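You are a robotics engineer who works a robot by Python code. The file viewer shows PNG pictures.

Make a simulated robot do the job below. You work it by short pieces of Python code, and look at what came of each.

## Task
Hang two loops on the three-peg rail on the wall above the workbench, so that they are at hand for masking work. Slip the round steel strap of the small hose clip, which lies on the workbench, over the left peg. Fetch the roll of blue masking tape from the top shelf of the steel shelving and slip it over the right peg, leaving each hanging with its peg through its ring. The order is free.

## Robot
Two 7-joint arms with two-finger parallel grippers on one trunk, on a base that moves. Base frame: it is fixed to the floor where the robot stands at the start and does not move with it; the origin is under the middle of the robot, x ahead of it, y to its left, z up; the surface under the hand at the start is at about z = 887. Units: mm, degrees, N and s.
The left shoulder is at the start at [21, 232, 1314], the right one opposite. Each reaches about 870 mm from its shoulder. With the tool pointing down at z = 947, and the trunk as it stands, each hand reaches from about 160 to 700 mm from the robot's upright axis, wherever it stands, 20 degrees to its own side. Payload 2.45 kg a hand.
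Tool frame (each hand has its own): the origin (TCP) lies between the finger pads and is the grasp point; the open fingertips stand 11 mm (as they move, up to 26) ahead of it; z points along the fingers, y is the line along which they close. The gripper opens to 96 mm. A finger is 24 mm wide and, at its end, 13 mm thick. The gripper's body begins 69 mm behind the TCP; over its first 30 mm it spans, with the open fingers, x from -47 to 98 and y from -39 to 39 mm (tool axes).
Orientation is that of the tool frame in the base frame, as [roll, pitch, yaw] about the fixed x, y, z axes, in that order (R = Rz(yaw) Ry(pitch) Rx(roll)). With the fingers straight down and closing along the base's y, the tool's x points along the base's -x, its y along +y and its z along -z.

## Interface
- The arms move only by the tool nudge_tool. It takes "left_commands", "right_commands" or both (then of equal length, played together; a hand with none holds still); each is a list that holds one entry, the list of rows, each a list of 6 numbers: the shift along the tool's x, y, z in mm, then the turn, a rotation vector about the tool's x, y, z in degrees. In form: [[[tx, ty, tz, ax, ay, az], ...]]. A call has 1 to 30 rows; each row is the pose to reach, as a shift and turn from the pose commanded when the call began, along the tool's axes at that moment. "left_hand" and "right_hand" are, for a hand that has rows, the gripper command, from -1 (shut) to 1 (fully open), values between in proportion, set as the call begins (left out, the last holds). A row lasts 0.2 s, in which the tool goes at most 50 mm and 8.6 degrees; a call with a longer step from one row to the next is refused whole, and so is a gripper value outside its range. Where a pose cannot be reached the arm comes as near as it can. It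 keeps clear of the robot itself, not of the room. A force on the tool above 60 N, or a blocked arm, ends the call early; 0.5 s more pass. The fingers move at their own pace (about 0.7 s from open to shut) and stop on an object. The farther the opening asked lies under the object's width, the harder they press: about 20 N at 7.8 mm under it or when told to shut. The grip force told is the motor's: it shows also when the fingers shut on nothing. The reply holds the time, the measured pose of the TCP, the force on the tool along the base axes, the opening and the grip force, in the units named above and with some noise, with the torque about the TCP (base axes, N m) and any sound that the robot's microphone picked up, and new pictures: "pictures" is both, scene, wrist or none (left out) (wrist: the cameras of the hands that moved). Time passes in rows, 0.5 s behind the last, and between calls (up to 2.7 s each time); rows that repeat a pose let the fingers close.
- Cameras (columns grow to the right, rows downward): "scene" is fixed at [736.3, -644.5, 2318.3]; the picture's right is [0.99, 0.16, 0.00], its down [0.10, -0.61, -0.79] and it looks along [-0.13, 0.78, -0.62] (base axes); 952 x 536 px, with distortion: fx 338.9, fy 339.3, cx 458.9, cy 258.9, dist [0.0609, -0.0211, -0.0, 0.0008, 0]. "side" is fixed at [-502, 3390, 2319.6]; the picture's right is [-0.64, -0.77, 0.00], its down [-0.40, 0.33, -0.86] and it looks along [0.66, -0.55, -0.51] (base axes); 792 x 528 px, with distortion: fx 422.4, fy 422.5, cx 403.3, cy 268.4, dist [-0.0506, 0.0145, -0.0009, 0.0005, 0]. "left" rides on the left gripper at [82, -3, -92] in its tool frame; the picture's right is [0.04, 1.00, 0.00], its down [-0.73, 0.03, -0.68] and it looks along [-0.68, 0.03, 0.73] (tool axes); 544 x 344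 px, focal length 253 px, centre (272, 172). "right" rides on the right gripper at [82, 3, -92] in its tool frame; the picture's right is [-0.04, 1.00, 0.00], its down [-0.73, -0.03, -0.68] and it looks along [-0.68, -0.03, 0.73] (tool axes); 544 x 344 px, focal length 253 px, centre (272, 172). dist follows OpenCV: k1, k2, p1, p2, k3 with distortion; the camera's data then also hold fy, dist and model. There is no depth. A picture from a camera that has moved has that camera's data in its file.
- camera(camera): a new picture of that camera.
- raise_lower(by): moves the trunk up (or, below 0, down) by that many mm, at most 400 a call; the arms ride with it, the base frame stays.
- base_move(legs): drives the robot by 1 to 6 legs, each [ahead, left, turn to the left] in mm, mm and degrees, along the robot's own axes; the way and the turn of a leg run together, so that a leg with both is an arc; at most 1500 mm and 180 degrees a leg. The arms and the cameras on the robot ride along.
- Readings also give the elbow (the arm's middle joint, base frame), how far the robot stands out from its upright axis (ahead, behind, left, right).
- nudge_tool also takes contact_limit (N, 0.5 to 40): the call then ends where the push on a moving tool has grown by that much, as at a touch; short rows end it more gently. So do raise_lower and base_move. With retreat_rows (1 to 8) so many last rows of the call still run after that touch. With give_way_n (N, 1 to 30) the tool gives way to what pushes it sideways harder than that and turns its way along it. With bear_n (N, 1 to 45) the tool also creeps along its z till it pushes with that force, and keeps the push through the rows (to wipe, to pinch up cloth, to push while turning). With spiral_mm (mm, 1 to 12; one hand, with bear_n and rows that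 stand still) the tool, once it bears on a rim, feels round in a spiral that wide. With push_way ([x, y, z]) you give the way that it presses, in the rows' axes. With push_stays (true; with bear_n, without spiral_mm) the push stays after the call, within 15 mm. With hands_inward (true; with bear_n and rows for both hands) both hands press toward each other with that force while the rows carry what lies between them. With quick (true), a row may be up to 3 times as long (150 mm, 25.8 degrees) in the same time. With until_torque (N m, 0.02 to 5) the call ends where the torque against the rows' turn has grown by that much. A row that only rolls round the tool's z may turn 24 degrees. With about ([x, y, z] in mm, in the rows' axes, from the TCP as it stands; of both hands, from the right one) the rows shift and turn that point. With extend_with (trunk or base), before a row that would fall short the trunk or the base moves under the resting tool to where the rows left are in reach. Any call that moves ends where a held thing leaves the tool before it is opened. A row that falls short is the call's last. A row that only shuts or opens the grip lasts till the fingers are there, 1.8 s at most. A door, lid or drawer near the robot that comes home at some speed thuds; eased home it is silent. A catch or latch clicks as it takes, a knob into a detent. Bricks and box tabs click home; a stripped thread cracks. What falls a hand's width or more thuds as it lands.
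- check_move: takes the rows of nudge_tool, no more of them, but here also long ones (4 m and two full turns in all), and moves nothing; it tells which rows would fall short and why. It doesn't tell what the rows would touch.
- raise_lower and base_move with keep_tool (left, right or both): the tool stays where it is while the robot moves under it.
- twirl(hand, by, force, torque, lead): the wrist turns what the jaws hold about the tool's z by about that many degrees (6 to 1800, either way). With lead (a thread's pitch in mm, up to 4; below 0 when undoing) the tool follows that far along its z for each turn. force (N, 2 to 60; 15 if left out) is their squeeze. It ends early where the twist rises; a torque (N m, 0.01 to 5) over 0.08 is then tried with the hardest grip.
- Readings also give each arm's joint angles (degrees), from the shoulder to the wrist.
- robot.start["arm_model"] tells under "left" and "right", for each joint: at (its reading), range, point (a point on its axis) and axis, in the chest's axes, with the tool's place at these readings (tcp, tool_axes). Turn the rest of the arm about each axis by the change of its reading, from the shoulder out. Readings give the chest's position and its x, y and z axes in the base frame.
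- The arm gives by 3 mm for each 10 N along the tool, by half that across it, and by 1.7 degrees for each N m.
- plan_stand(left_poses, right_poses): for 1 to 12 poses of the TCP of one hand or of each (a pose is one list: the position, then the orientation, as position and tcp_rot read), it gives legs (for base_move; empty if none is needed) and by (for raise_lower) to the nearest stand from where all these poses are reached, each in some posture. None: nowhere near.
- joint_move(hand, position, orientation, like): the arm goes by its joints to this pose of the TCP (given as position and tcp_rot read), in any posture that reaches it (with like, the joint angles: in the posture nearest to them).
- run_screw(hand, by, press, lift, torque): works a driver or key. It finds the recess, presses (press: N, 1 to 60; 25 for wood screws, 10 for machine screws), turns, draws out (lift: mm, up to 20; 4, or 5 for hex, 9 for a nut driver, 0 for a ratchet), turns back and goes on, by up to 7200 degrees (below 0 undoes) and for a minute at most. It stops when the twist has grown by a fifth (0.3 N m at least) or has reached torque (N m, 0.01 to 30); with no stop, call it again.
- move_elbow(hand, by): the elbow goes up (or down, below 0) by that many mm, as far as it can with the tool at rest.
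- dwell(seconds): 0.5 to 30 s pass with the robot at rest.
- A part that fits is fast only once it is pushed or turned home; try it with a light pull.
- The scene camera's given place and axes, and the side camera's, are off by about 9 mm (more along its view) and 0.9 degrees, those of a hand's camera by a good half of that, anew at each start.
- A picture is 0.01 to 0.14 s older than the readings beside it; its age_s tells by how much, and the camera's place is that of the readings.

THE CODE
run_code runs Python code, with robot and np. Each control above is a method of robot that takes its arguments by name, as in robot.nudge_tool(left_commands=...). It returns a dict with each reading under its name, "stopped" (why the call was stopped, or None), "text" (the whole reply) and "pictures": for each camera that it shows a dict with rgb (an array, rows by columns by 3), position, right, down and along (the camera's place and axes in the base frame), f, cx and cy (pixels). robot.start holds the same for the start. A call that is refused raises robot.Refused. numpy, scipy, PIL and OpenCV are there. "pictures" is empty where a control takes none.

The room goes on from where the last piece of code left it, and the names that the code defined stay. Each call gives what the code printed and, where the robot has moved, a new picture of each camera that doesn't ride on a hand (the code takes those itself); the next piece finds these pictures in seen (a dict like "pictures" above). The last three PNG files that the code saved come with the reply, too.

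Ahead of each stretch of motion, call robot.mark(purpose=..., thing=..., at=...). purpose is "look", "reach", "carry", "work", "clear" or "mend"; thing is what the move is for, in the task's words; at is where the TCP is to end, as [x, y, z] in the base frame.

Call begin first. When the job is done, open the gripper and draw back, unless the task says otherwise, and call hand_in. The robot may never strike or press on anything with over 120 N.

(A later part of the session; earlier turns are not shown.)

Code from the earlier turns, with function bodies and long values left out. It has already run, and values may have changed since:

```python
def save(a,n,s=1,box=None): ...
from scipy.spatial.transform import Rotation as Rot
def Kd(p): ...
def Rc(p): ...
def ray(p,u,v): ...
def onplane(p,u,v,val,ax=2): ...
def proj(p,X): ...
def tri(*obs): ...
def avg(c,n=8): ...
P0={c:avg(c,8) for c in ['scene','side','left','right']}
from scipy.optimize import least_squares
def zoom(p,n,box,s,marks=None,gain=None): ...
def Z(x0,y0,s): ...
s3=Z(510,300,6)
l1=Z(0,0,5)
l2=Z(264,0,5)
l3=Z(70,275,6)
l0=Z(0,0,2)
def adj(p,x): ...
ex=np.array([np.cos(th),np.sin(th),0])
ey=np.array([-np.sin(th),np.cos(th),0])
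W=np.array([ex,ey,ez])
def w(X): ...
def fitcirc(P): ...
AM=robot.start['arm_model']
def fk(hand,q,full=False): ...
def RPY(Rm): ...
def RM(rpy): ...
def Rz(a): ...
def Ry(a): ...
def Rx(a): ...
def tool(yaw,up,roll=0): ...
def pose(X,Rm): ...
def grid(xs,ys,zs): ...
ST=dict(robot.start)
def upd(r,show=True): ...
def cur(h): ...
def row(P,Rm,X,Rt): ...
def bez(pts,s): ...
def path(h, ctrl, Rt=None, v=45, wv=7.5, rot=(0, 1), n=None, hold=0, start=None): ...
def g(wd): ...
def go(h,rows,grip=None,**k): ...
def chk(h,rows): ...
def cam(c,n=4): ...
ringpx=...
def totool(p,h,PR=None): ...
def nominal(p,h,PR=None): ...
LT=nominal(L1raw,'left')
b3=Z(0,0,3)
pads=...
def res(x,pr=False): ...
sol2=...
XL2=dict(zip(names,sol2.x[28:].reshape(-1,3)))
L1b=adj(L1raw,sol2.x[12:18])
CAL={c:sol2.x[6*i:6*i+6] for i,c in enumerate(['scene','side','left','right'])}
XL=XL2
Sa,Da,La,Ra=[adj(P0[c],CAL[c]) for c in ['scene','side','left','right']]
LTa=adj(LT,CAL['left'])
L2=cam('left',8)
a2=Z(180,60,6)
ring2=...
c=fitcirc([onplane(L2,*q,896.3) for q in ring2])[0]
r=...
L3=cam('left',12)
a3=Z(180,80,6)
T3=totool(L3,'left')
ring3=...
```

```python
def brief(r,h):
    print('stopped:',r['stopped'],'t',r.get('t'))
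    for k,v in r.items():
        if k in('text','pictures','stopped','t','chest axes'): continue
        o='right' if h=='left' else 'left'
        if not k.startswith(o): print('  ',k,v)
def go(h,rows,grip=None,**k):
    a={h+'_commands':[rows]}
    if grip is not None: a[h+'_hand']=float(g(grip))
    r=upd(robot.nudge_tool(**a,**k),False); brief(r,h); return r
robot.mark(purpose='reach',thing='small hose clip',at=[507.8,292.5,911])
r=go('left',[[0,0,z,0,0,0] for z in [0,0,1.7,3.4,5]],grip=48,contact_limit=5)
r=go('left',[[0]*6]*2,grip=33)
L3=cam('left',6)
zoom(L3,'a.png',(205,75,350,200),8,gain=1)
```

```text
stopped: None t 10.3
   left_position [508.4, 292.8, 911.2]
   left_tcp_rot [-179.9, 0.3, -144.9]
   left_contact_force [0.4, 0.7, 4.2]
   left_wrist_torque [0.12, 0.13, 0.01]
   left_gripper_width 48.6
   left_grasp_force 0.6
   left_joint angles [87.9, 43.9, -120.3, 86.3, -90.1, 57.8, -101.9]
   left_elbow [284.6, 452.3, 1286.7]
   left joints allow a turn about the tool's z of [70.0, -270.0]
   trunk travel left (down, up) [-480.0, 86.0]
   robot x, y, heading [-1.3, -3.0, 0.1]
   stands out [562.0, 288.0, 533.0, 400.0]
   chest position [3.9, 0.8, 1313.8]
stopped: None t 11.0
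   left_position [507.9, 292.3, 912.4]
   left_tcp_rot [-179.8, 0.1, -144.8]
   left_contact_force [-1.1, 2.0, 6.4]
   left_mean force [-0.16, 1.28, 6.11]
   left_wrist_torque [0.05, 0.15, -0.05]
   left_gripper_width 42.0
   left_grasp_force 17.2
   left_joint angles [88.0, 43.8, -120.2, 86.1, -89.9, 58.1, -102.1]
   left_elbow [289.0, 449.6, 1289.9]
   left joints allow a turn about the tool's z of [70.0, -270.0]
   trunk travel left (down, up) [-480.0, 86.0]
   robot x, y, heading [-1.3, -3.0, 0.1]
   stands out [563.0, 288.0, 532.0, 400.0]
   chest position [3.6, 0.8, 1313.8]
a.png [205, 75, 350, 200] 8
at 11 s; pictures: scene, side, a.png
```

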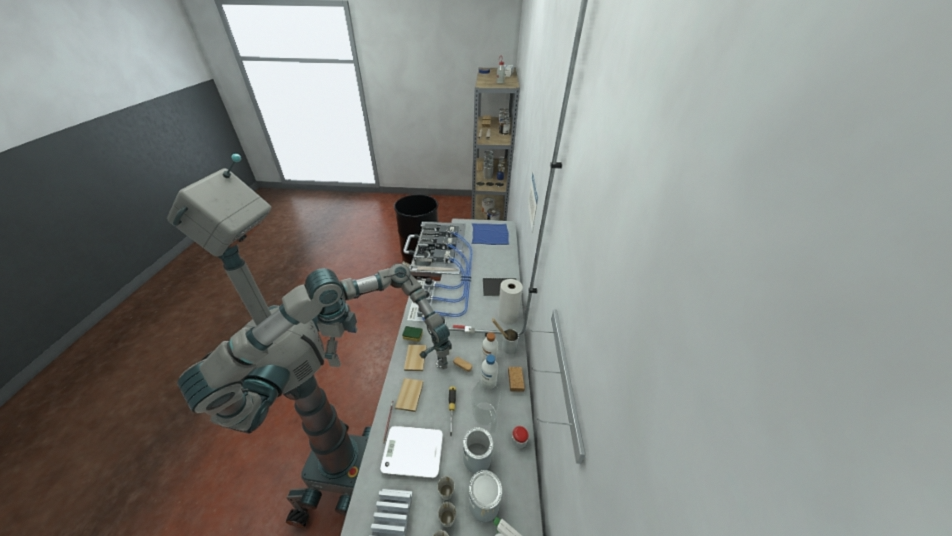

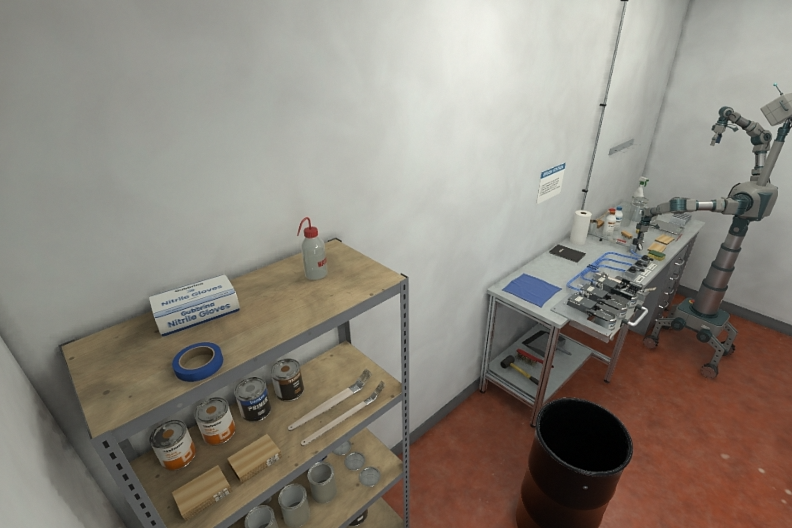

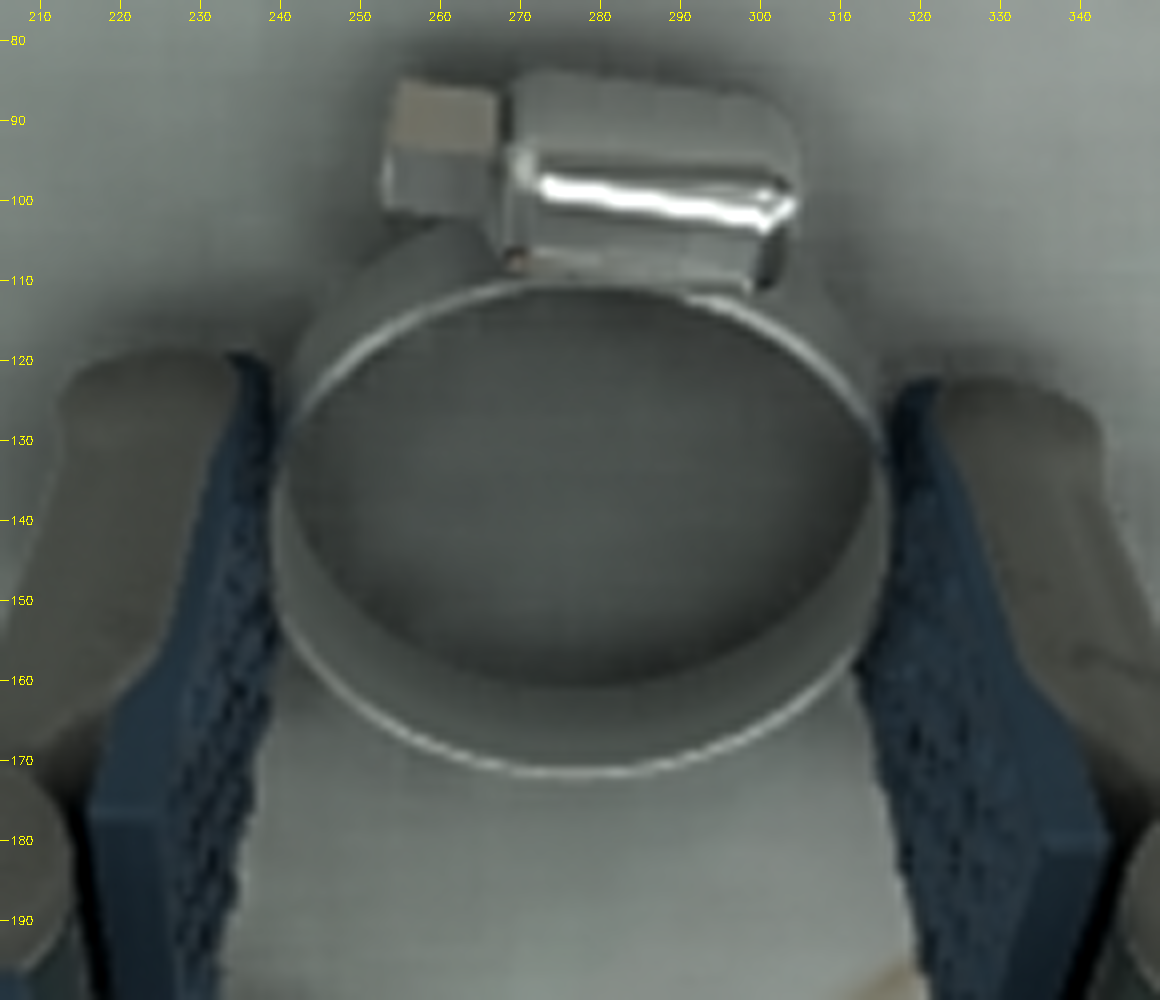

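```python
P,Rm=cur('left')
rows=path('left',[P+[0,0,200],[520,265,1400],[661,252,1450]],tool(31.8,90),rot=(.12,1))
c=robot.check_move(left_commands=[rows+[row(P,Rm,[783,328,1425],tool(31.8,90))]])['text']; print(len(rows),c)
if c.startswith('every'):
    robot.mark(purpose='carry',thing='small hose clip to the left peg',at=[881,84,1426])
    r=go('left',rows)
    L4=cam('left',4); zoom(L4,'a.png',(0,0,544,344),2)
```

```text
17 every row is in reach
stopped: None t 15.6
   left_position [661.2, 252.9, 1446.9]
   left_tcp_rot [70.5, 89.7, 102.3]
   left_contact_force [0.4, -0.1, 0.0]
   left_wrist_torque [-0.01, 0.03, -0.01]
   left_gripper_width 42.0
   left_grasp_force 17.5
   left_joint angles [130.0, 29.3, -122.8, 96.0, -147.9, 84.9, -78.0]
   left_elbow [272.0, 376.6, 1498.7]
   left joints allow a turn about the tool's z of [110.0, -260.0]
   trunk travel left (down, up) [-480.0, 86.0]
   robot x, y, heading [-1.3, -3.0, 0.1]
   stands out [699.0, 288.0, 458.0, 400.0]
   chest position [4.9, -0.7, 1312.2]
a.png [0, 0, 544, 344] 2
at 16 s; pictures: scene, side, a.png
```

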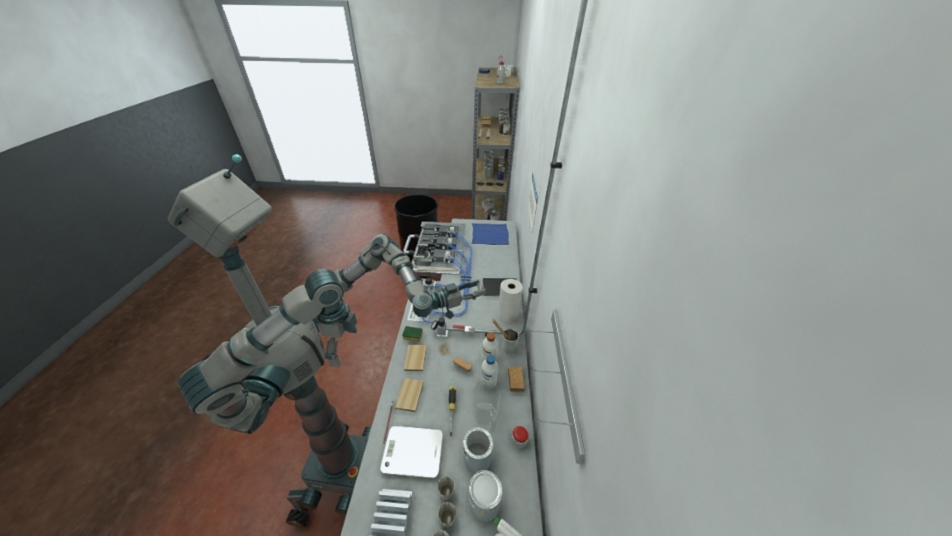

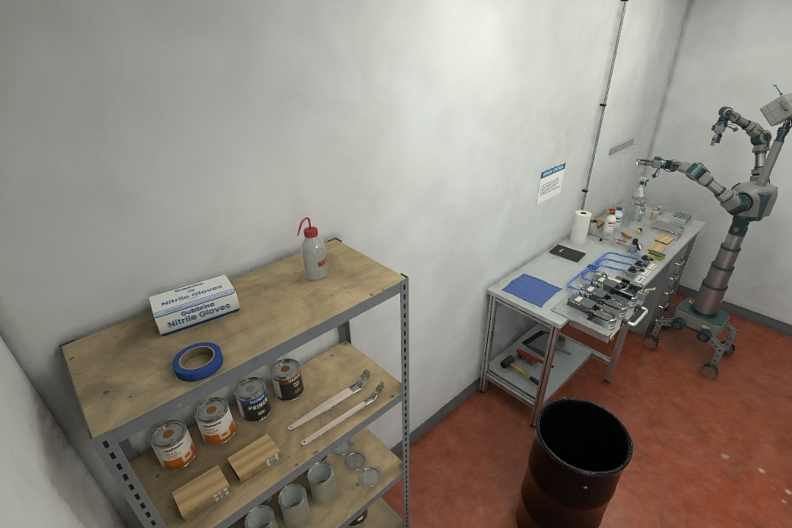

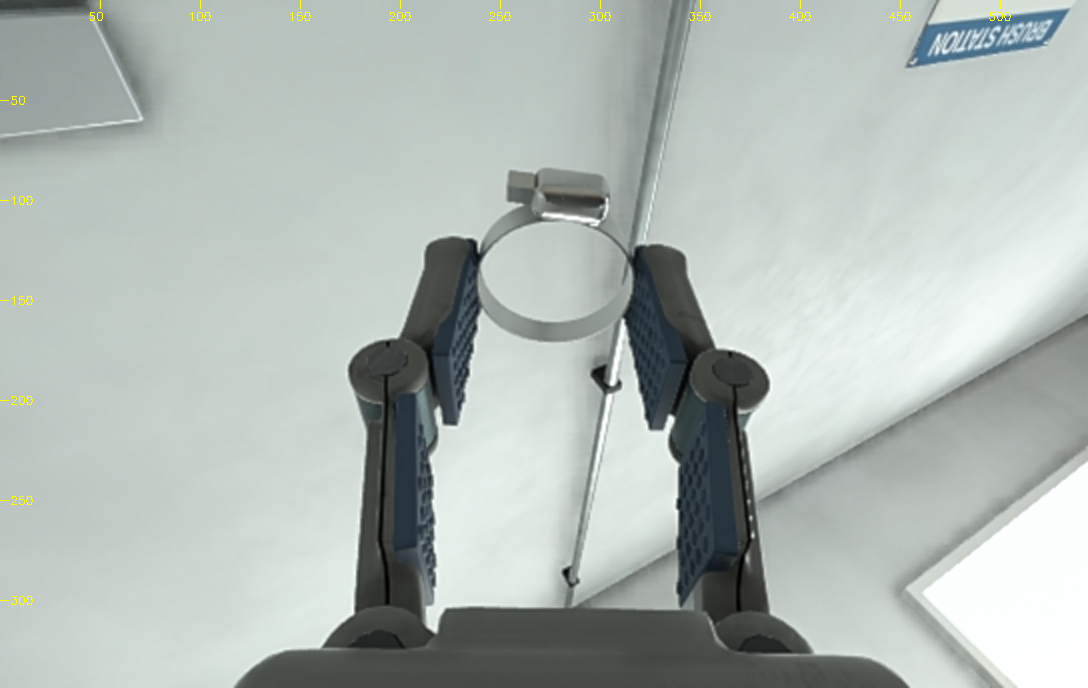

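```python
def drive(legs,h='left',**k):
    r=upd(robot.base_move(legs=[[float(v) for v in l] for l in legs],**k),False); brief(r,h); return r
r=drive([[-3,165,-28]])
L5=cam('left',8); S5=cam('scene',8)
Lt=XL['Lt']; Lb=Lt+86*ex-[0,0,9]
zoom(L5,'a.png',(0,0,544,344),3,marks=proj(L5,[Lt,Lb,Lt-144*ey,Lb-144*ey]))
zoom(S5,'b.png',(470,290,590,390),9,marks=proj(S5,[Lt,Lb,cur('left')[0]]))
```

```text
stopped: None t 17.6
   left_position [737.4, 66.3, 1446.7]
   left_tcp_rot [68.6, 89.5, 72.4]
   left_contact_force [0.0, -0.4, -0.7]
   left_wrist_torque [0.01, -0.01, -0.02]
   left_gripper_width 42.0
   left_grasp_force 17.3
   left_joint angles [129.9, 28.9, -122.7, 95.7, -147.8, 85.1, -78.0]
   left_elbow [453.3, 359.5, 1499.5]
   trunk travel left (down, up) [-480.0, 87.0]
   robot x, y, heading [32.7, 154.0, -27.9]
   stands out [700.0, 302.0, 454.0, 404.0]
   chest position [40.6, 153.6, 1313.1]
a.png [0, 0, 544, 344] 3
b.png [470, 290, 590, 390] 9
at 18 s; pictures: scene, side, a.png, b.png
```

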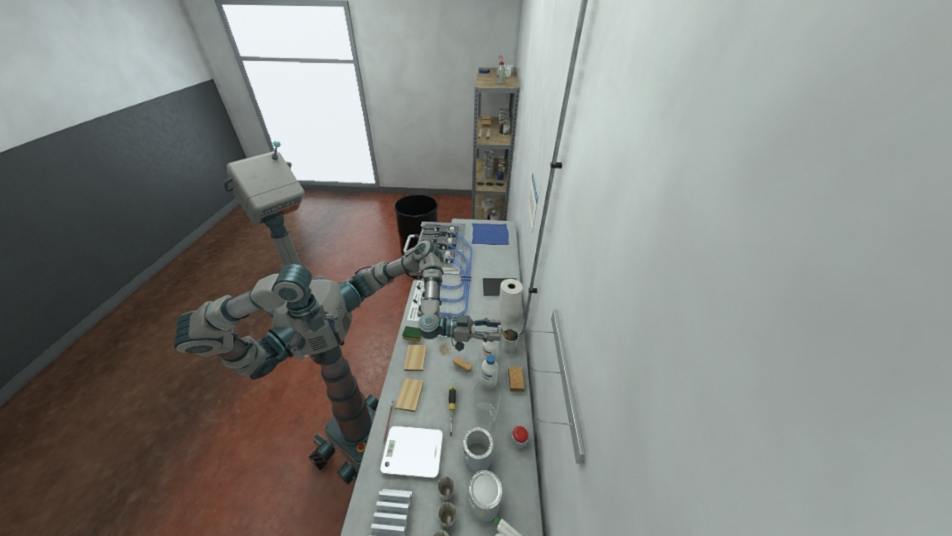

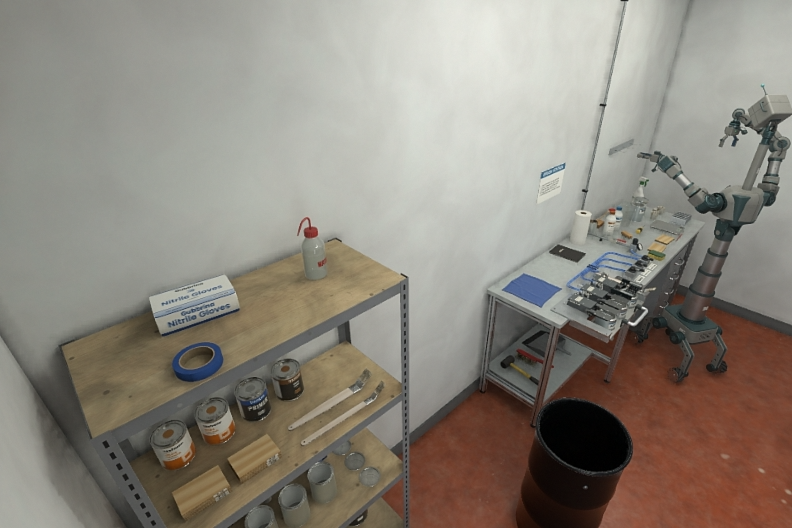

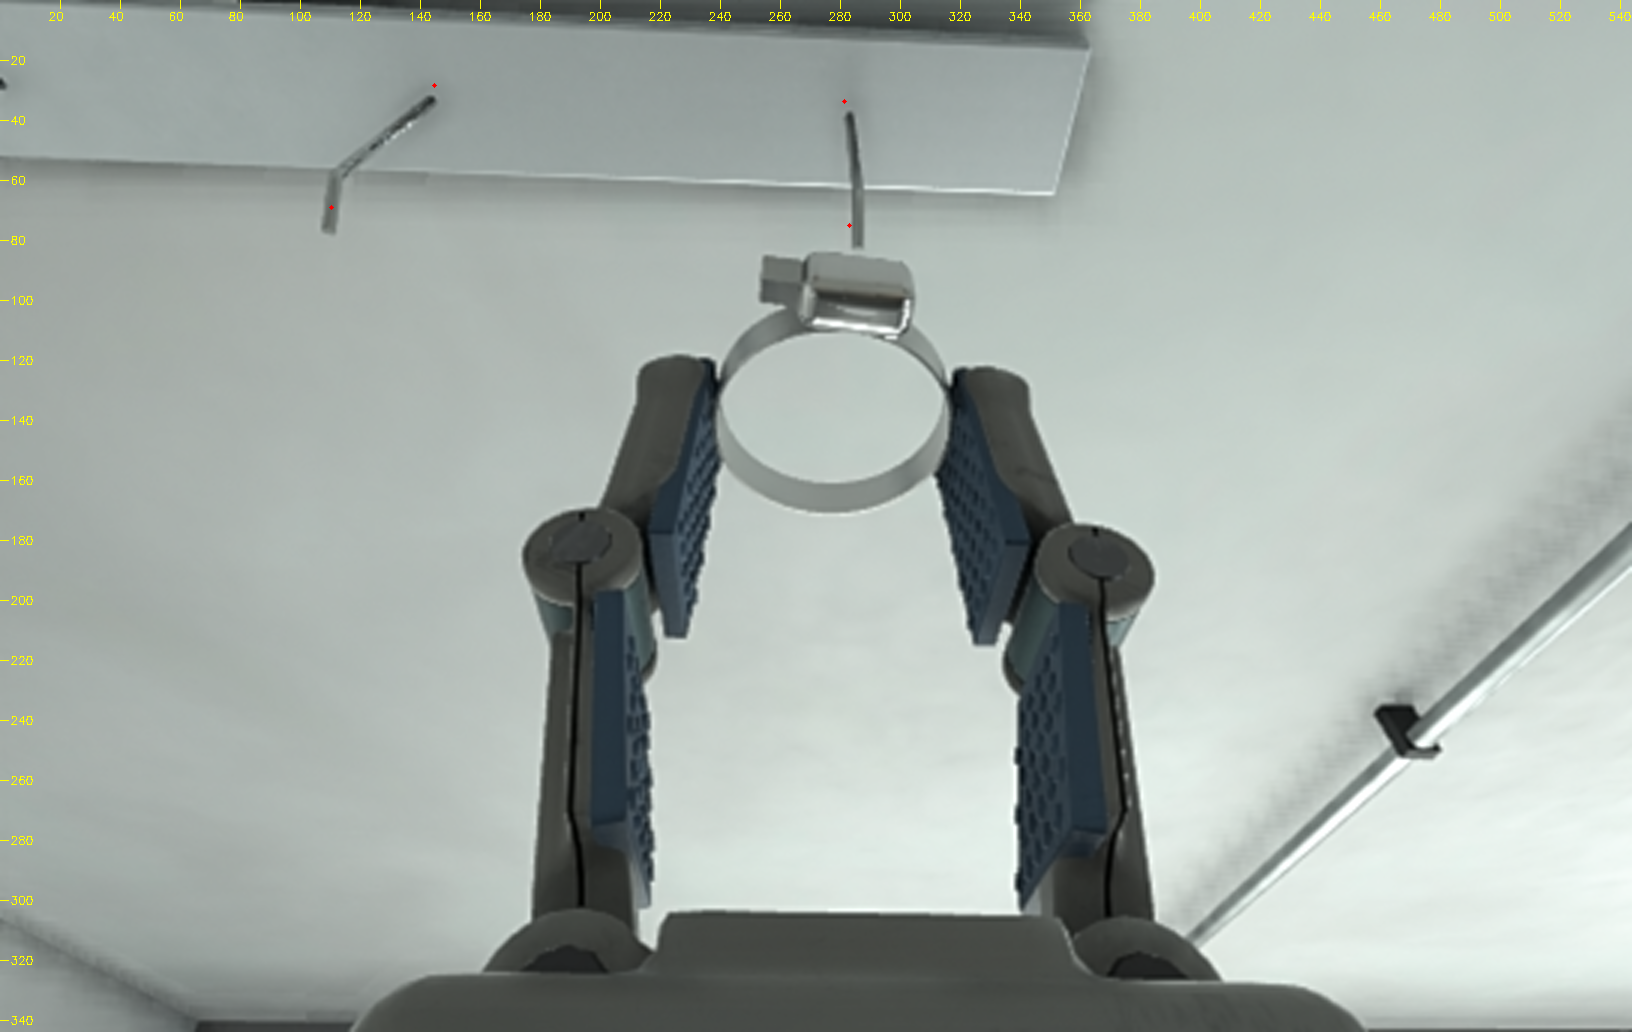

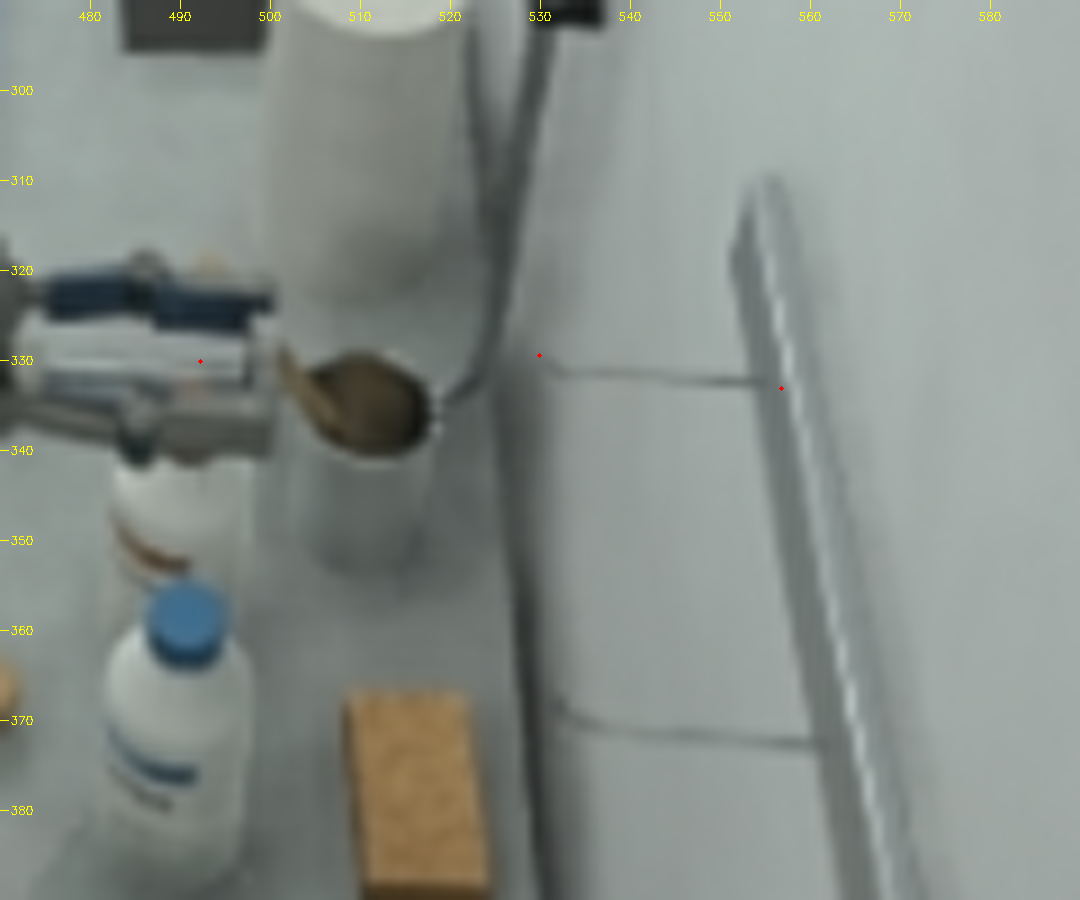

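```python
s5=Z(470,290,9)
for n,ob in dict(
 Ltip=[(L5,*b3(858,246)),(La,*l3(940,113)),(S5,*s5(535,352))],
 Lbend=[(L5,*b3(859,190)),(S5,*s5(558,373))],
 Lroot=[(L5,*b3(849,116)),(S5,*s5(770,382))],
 Mtip=[(L5,*b3(329,232)),(S5,*s5(558,698))],
 Mbend=[(L5,*b3(336,176)),(S5,*s5(583,729))],
 Mroot=[(L5,*b3(433,99)),(S5,*s5(828,746))],
 Rroot=[(L5,*b3(3,83)),(Sa,*s3(374,745)),(La,*l3(281,181))],
 c1=[(L5,*b3(1055,193)),(L4,*l0(142,119)),(S5,*s5(757,178))],
 c2=[(L5,*b3(1090,47)),(L4,*l0(93,10)),(S5,*s5(731,258)),(La,*l3(1164,110))],
).items():
    X,e=tri(*ob); print(n,X,w(X),e)
print(w(cur('left')[0]))
```

```text
Ltip [ 853.5   82.8 1454.9] [ 857.1   26.  1454.9] [2.6 1.4 2. ]
Lbend [ 864.    83.7 1444.5] [ 867.7   26.2 1444.5] [1.6 1.6]
Lroot [ 938.    88.5 1446.7] [ 941.8   26.1 1446.7] [1. 1.]
Mtip [ 859.6  -61.1 1457. ] [ 853.7 -117.9 1457. ] [0.3 0.3]
Mbend [ 869.5  -60.3 1444.6] [ 863.6 -117.8 1444.6] [1.7 1.7]
Mroot [ 945.5  -56.2 1445.9] [ 939.7 -118.8 1445.9] [0.9 0.9]
Rroot [ 956.5 -201.1 1446.2] [ 941.1 -264.1 1446.2] [1.1 0.6 0.9]
c1 [ 934.2  167.1 1470.2] [ 943.2  104.8 1470.2] [2.6 0.6 3.1]
c2 [ 932.9  167.8 1421.7] [ 942.   105.6 1421.7] [1.8 1.5 1.1 1.9]
[ 740.2   17.3 1446.7]
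at 18 s; pictures: none, as the robot has not moved
```

```python
def B(x,y,z): return np.array([x,y,z],float)@W
r=go('left',path('left',[B(780,26,1451),B(822,26,1451)],tool(3.8,90),v=30))
L6=cam('left',6); S6=cam('scene',6)
print(w(cur('left')[0]))
pegL=[B(855,26,1456),B(866,26,1445),B(941,26,1446)]
P,Rm=cur('left')
zoom(L6,'a.png',(180,30,380,200),6,marks=proj(L6,pegL+[P+Rm@[0,0,20]]))
zoom(S6,'b.png',(490,300,570,360),12,marks=proj(S6,pegL))
```

```text
stopped: None t 19.7
   left_position [819.5, 82.0, 1453.6]
   left_tcp_rot [-100.8, 89.8, -96.7]
   left_contact_force [0.2, 0.8, -0.9]
   left_wrist_torque [0.01, -0.03, 0.01]
   left_gripper_width 42.0
   left_grasp_force 16.9
   left_joint angles [125.4, 28.4, -123.5, 79.6, -149.6, 72.1, -82.0]
   left_elbow [465.5, 349.9, 1481.7]
   left joints allow a turn about the tool's z of [100.0, -270.0]
   trunk travel left (down, up) [-480.0, 87.0]
   robot x, y, heading [35.1, 154.8, -27.9]
   stands out [766.0, 302.0, 456.0, 400.0]
   chest position [41.2, 155.4, 1311.1]
[ 823.1   27.5 1453.6]
a.png [180, 30, 380, 200] 6
b.png [490, 300, 570, 360] 12
at 20 s; pictures: scene, side, a.png, b.png
```

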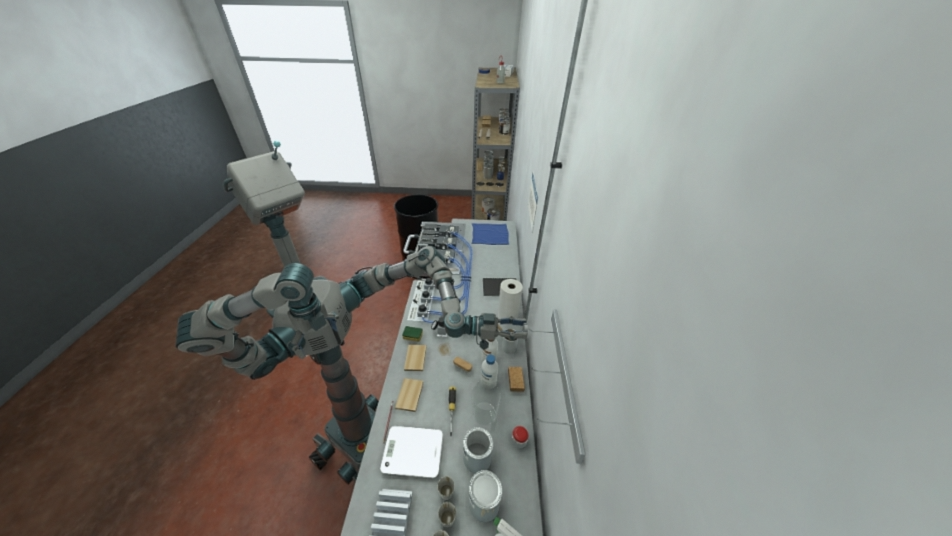

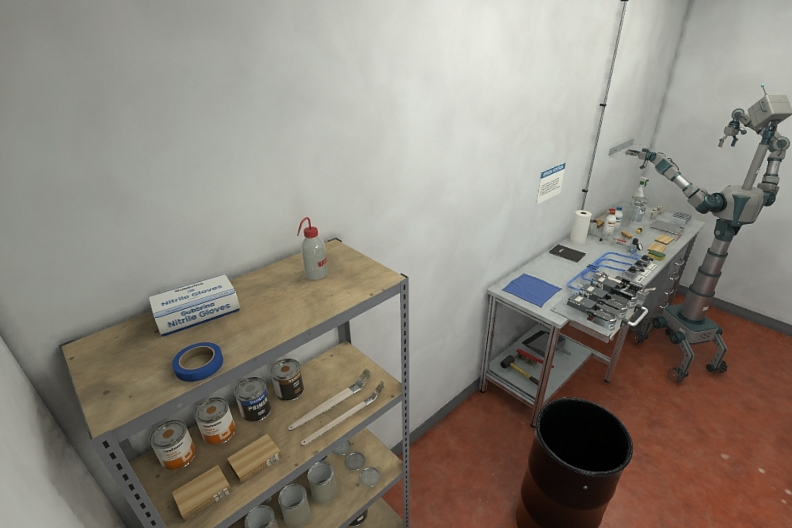

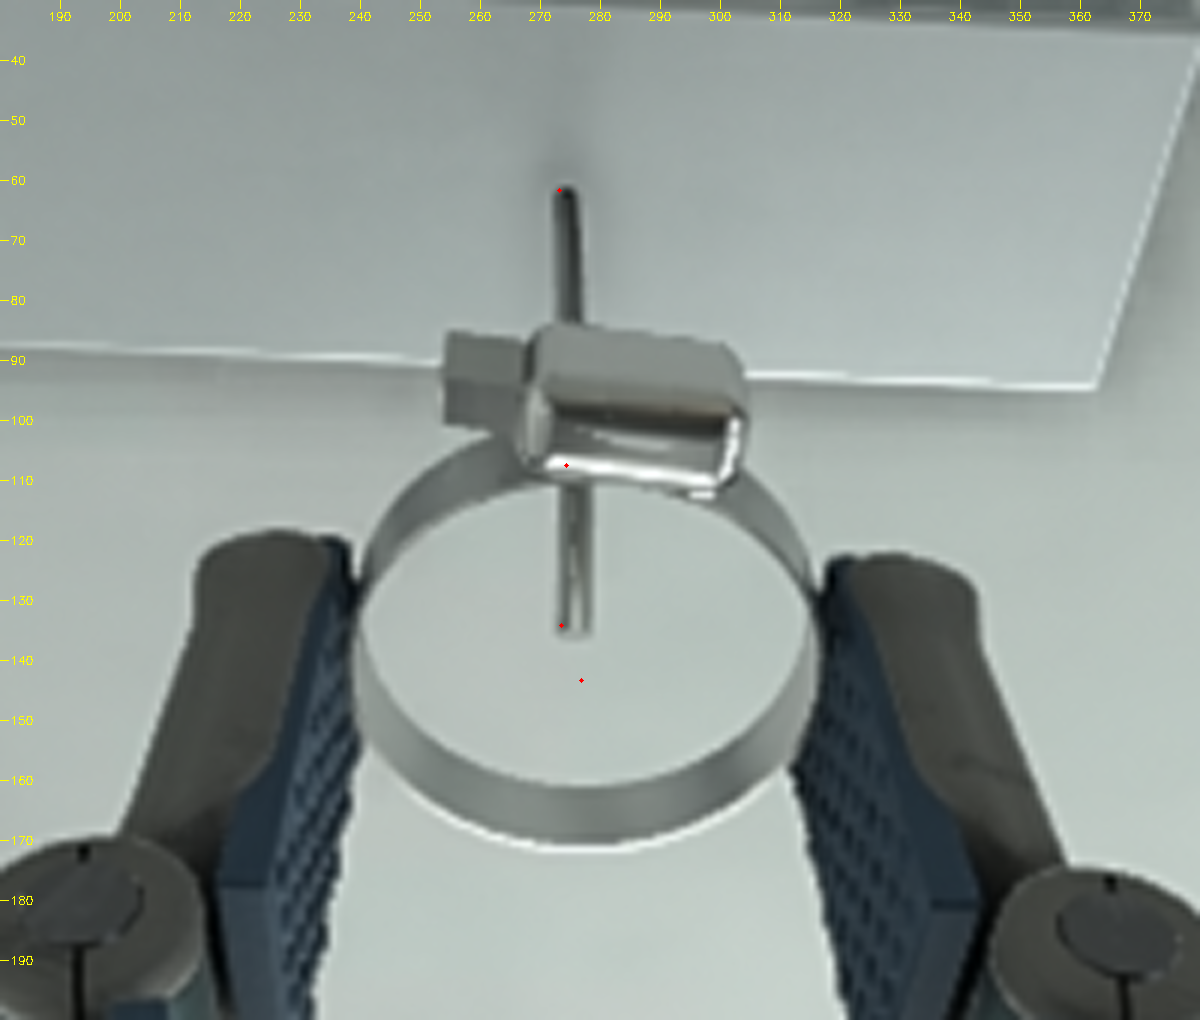

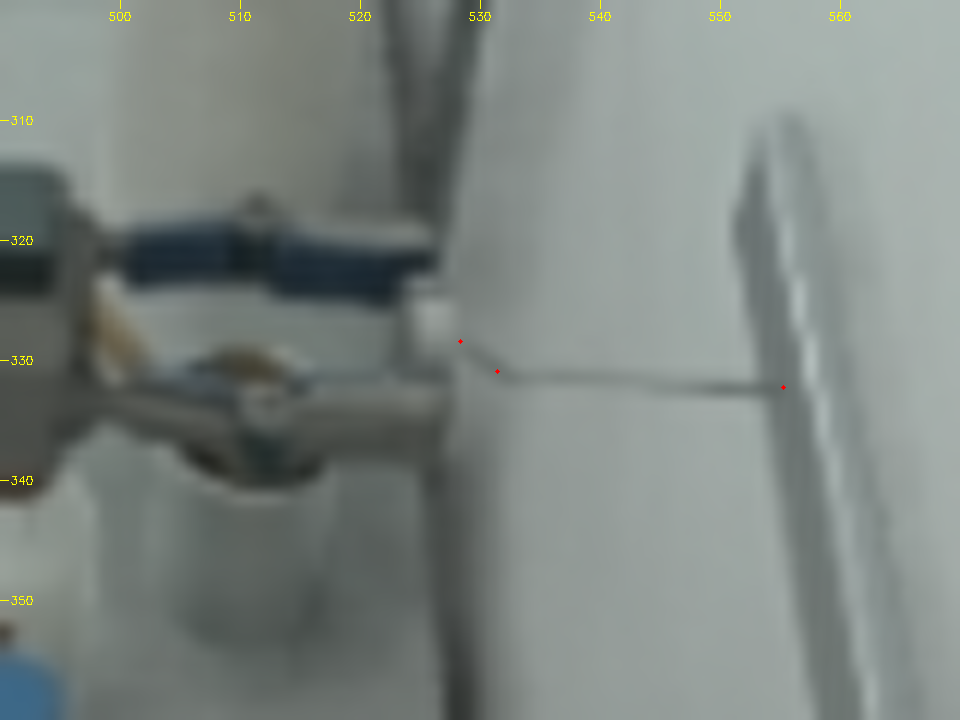

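```python
a6=Z(180,30,6)
print(w(tri((L5,*b3(858,246)),(L6,*a6(574,633)))[0]),w(tri((L5,*b3(849,116)),(L6,*a6(565,195)))[0]))
rows=path('left',[B(875,27,1452),B(885,27,1450),B(885,27,1428.5)],tool(3.8,90),v=9)
c=robot.check_move(left_commands=[rows])['text']; print(len(rows),c)
if c.startswith('every'):
    r=go('left',rows,contact_limit=3)
L7=cam('left',6); S7=cam('scene',6)
print(w(cur('left')[0]))
P,Rm=cur('left')
zoom(L7,'a.png',(180,70,380,300),5,marks=proj(L7,pegL+[P+Rm@[0,0,20]]))
zoom(S7,'b.png',(490,300,570,360),12,marks=proj(S7,pegL))
```

```text
[ 852.5   27.2 1455.1] [ 946.3   27.1 1448.6]
11 every row is in reach
stopped: stopped in row 11 (left hand): the force on the tool changed by as much as was asked; the commanded pose now lies on the row's line, as far along as the tool got t 23.5
   left_position [878.8, 84.0, 1432.7]
   left_tcp_rot [-148.0, 89.7, -144.4]
   left_contact_force [-0.2, 0.2, -0.3]
   left_wrist_torque [0.01, 0.01, 0.02]
   left_gripper_width 42.0
   left_grasp_force 16.0
   left_joint angles [118.9, 25.4, -123.8, 64.8, -151.2, 61.7, -83.2]
   left_elbow [477.2, 326.9, 1450.9]
   left joints allow a turn about the tool's z of [100.0, -270.0]
   trunk travel left (down, up) [-480.0, 87.0]
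   robot x, y, heading [35.0, 154.9, -27.9]
   stands out [819.0, 302.0, 439.0, 400.0]
   chest position [41.7, 155.2, 1311.1]
   stopped in row 11 (left hand) the force on the tool changed by as much as was asked; the commanded pose now lies on the row's line, as far along as the tool got
[ 882.4   25.6 1432.7]
a.png [180, 70, 380, 300] 5
b.png [490, 300, 570, 360] 12
at 24 s; pictures: scene, side, a.png, b.png
```

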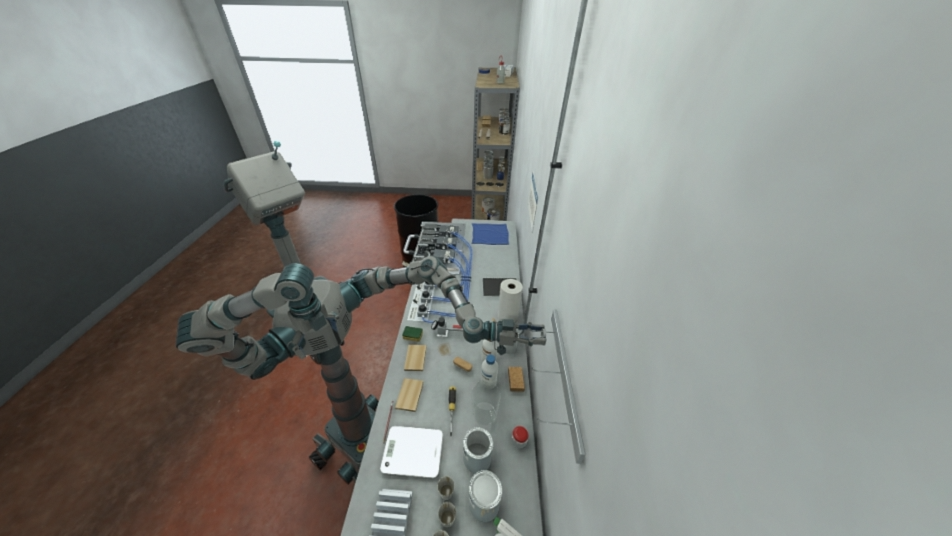

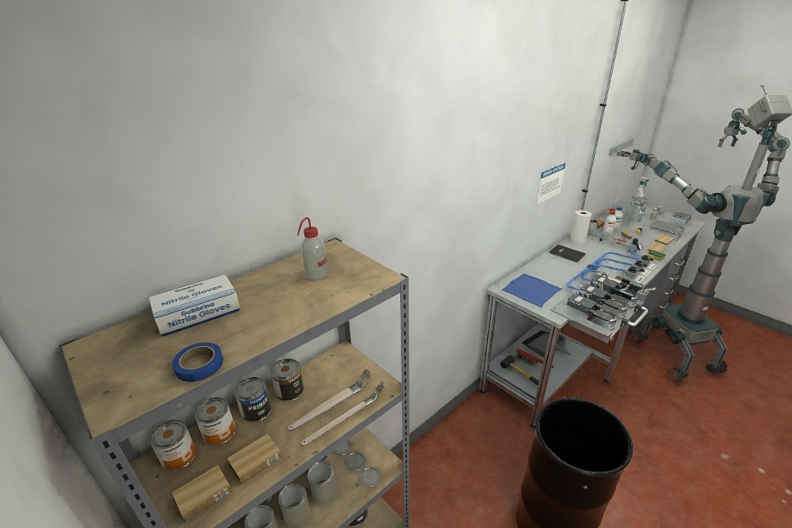

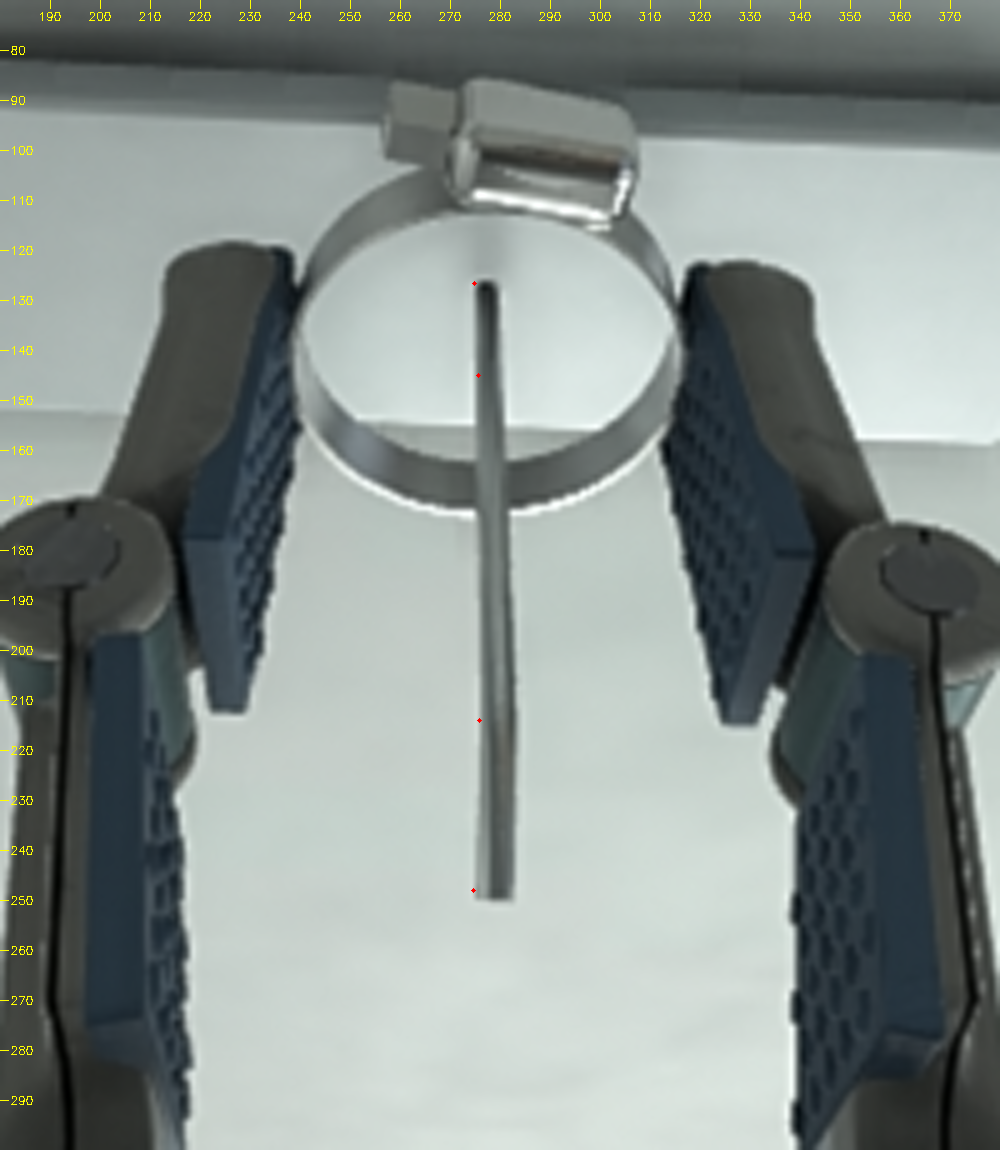

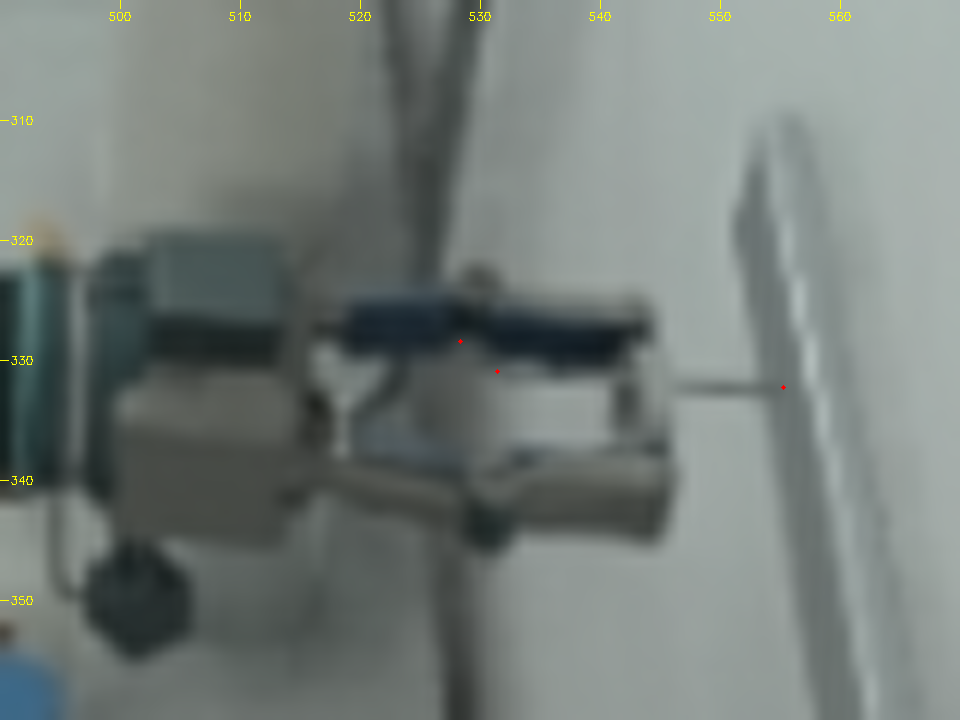

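```python
def ik(h,Xc,Rt,q0,margin=0):
    lim=np.array(AM[h]['range']); lo,hi=lim[:,0]+margin,lim[:,1]-margin
    def f(q):
        X,Rm=fk(h,q); return np.r_[X-Xc,5*np.degrees(Rot.from_matrix(Rm@Rt.T).as_rotvec()),0.002*(q-q0)]
    s=least_squares(f,np.clip(q0,lo+.01,hi-.01),bounds=(lo,hi)); return s.x,np.linalg.norm(s.fun[:6])
q0=np.array(AM['left']['at'])
for z in [1622,1660,1675]:
  for x in [380,410,440]:
    for y in [150,210,270]:
        q,e=ik('left',np.array([x-7,y,z-1398.+2]),tool(0,0),q0,1); print(z,x,y,q,round(e,1))
```

```text
1622 380 150 [ 164.2   17.6 -134.1   73.5  -24.4  106.4 -143.6] 0.0
1622 380 210 [ 165.6   24.1 -136.5   75.3  -28.7  108.3 -147.9] 0.0
1622 380 270 [ 166.6   29.7 -138.9   75.   -33.5  111.  -153. ] 0.0
1622 410 150 [ 160.    15.2 -134.5   66.7  -25.8  107.6 -146.4] 0.0
1622 410 210 [ 161.3   21.5 -136.7   68.7  -29.9  109.1 -150.8] 0.0
1622 410 270 [ 162.2   26.9 -139.    68.4  -34.3  111.2 -156.2] 0.0
1622 440 150 [ 155.5   12.4 -135.    58.8  -27.1  109.4 -149.5] 0.0
1622 440 210 [ 156.8   18.5 -137.    60.9  -30.9  110.3 -154.1] 0.0
1622 440 270 [ 157.5   23.8 -139.3   60.6  -35.   112.1 -159.6] 0.0
1660 380 150 [ 163.    14.3 -133.5   62.9  -24.   113.5 -146. ] 0.0
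1660 380 210 [ 165.8   19.  -139.6   64.9  -25.8  114.  -152.8] 0.0
1660 380 270 [ 168.4   23.  -146.    65.8  -28.2  114.  -160.1] 3.5
1660 410 150 [ 160.5    9.5 -139.9   55.1  -21.4  114.  -152.2] 0.0
1660 410 210 [ 162.8   14.1 -145.7   57.4  -23.   114.  -158.8] 0.0
1660 410 270 [ 163.9   20.8 -146.    59.6  -29.   114.  -162.6] 6.5
1660 440 150 [ 157.4    5.5 -146.    48.   -18.4  114.  -157.4] 4.9
1660 440 210 [ 158.5   12.2 -146.    51.2  -23.9  114.  -161.1] 6.3
1660 440 270 [ 159.4   18.6 -146.    53.2  -29.8  114.  -165.1] 11.4
1675 380 150 [ 166.6    8.1 -146.    58.4  -15.3  114.  -154.2] 1.0
1675 380 210 [ 167.8   15.4 -146.    62.   -21.5  114.  -157.2] 5.0
1675 380 270 [ 168.9   22.4 -146.    64.5  -28.   114.  -160.5] 13.2
1675 410 150 [ 162.4    6.8 -146.    52.9  -16.9  114.  -155.8] 7.0
1675 410 210 [ 163.5   13.7 -146.    56.3  -22.7  114.  -159.3] 9.6
1675 410 270 [ 164.4   20.3 -146.    58.5  -28.9  114.  -163. ] 16.1
1675 440 150 [ 158.2    5.4 -146.    47.2  -18.4  114.  -157.5] 14.6
1675 440 210 [ 159.2   12.  -146.    50.3  -23.9  114.  -161.3] 15.9
1675 440 270 [ 160.    18.2 -146.    52.2  -29.7  114.  -165.4] 20.9
at 24 s; pictures: none, as the robot has not moved
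```

```python
def loc(x,y,z):
    bx,by,h=ST['robot x, y, heading']; return np.array([bx,by,0])+Rz(h)@np.array([x,y,z],float)
P,Rm=cur('left'); hd=ST['robot x, y, heading'][2]
T=loc(350,168,1584)
rows=[[0]*6]*3+path('left',[P-170*ex,P-300*ex+[0,20,10],T],tool(hd,0),rot=(.2,1))
print(np.array(rows)[:9])
c=robot.check_move(left_commands=[rows])['text']; print(len(rows),c)
if c.startswith('every'):
    robot.mark(purpose='clear',thing='small hose clip on the left peg',at=[float(v) for v in T])
    r=go('left',rows,grip=58)
S8=cam('scene',8); L8=cam('left',8)
zoom(S8,'a.png',(500,300,580,360),12)
zoom(L8,'b.png',(0,0,544,344),2)
```

```text
[[   0.     0.     0.     0.     0.     0. ]
 [   0.     0.     0.     0.     0.     0. ]
 [   0.     0.     0.     0.     0.     0. ]
 [   0.    -0.   -14.7    0.     0.     0. ]
 [  -0.1    0.3  -44.1    0.     0.     0. ]
 [  -1.3    1.8  -88.2    0.     0.     0. ]
 [  -3.2    3.7 -120.4    1.5    5.4    1.5]
 [  -5.9    6.1 -149.     3.4   12.2    3.5]
 [  -9.8    9.1 -177.     5.3   19.     5.4]]
20 every row is in reach
stopped: None t 28.9
   left_position [422.8, 140.7, 1581.4]
   left_tcp_rot [179.6, 0.3, 152.2]
   left_contact_force [0.0, -0.8, 0.0]
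   left_wrist_torque [-0.01, -0.01, -0.01]
   left_gripper_width 57.6
   left_grasp_force 0.1
   left_joint angles [166.5, 19.1, -129.9, 68.3, -25.8, 115.1, -142.6]
   left_elbow [290.7, 388.3, 1631.2]
   left joints allow a turn about the tool's z of [30.0, -320.0]
   trunk travel left (down, up) [-480.0, 87.0]
   robot x, y, heading [35.1, 154.8, -27.9]
   stands out [408.0, 303.0, 405.0, 400.0]
   chest position [40.4, 156.6, 1311.8]
a.png [500, 300, 580, 360] 12
b.png [0, 0, 544, 344] 2
at 29 s; pictures: scene, side, a.png, b.png
```

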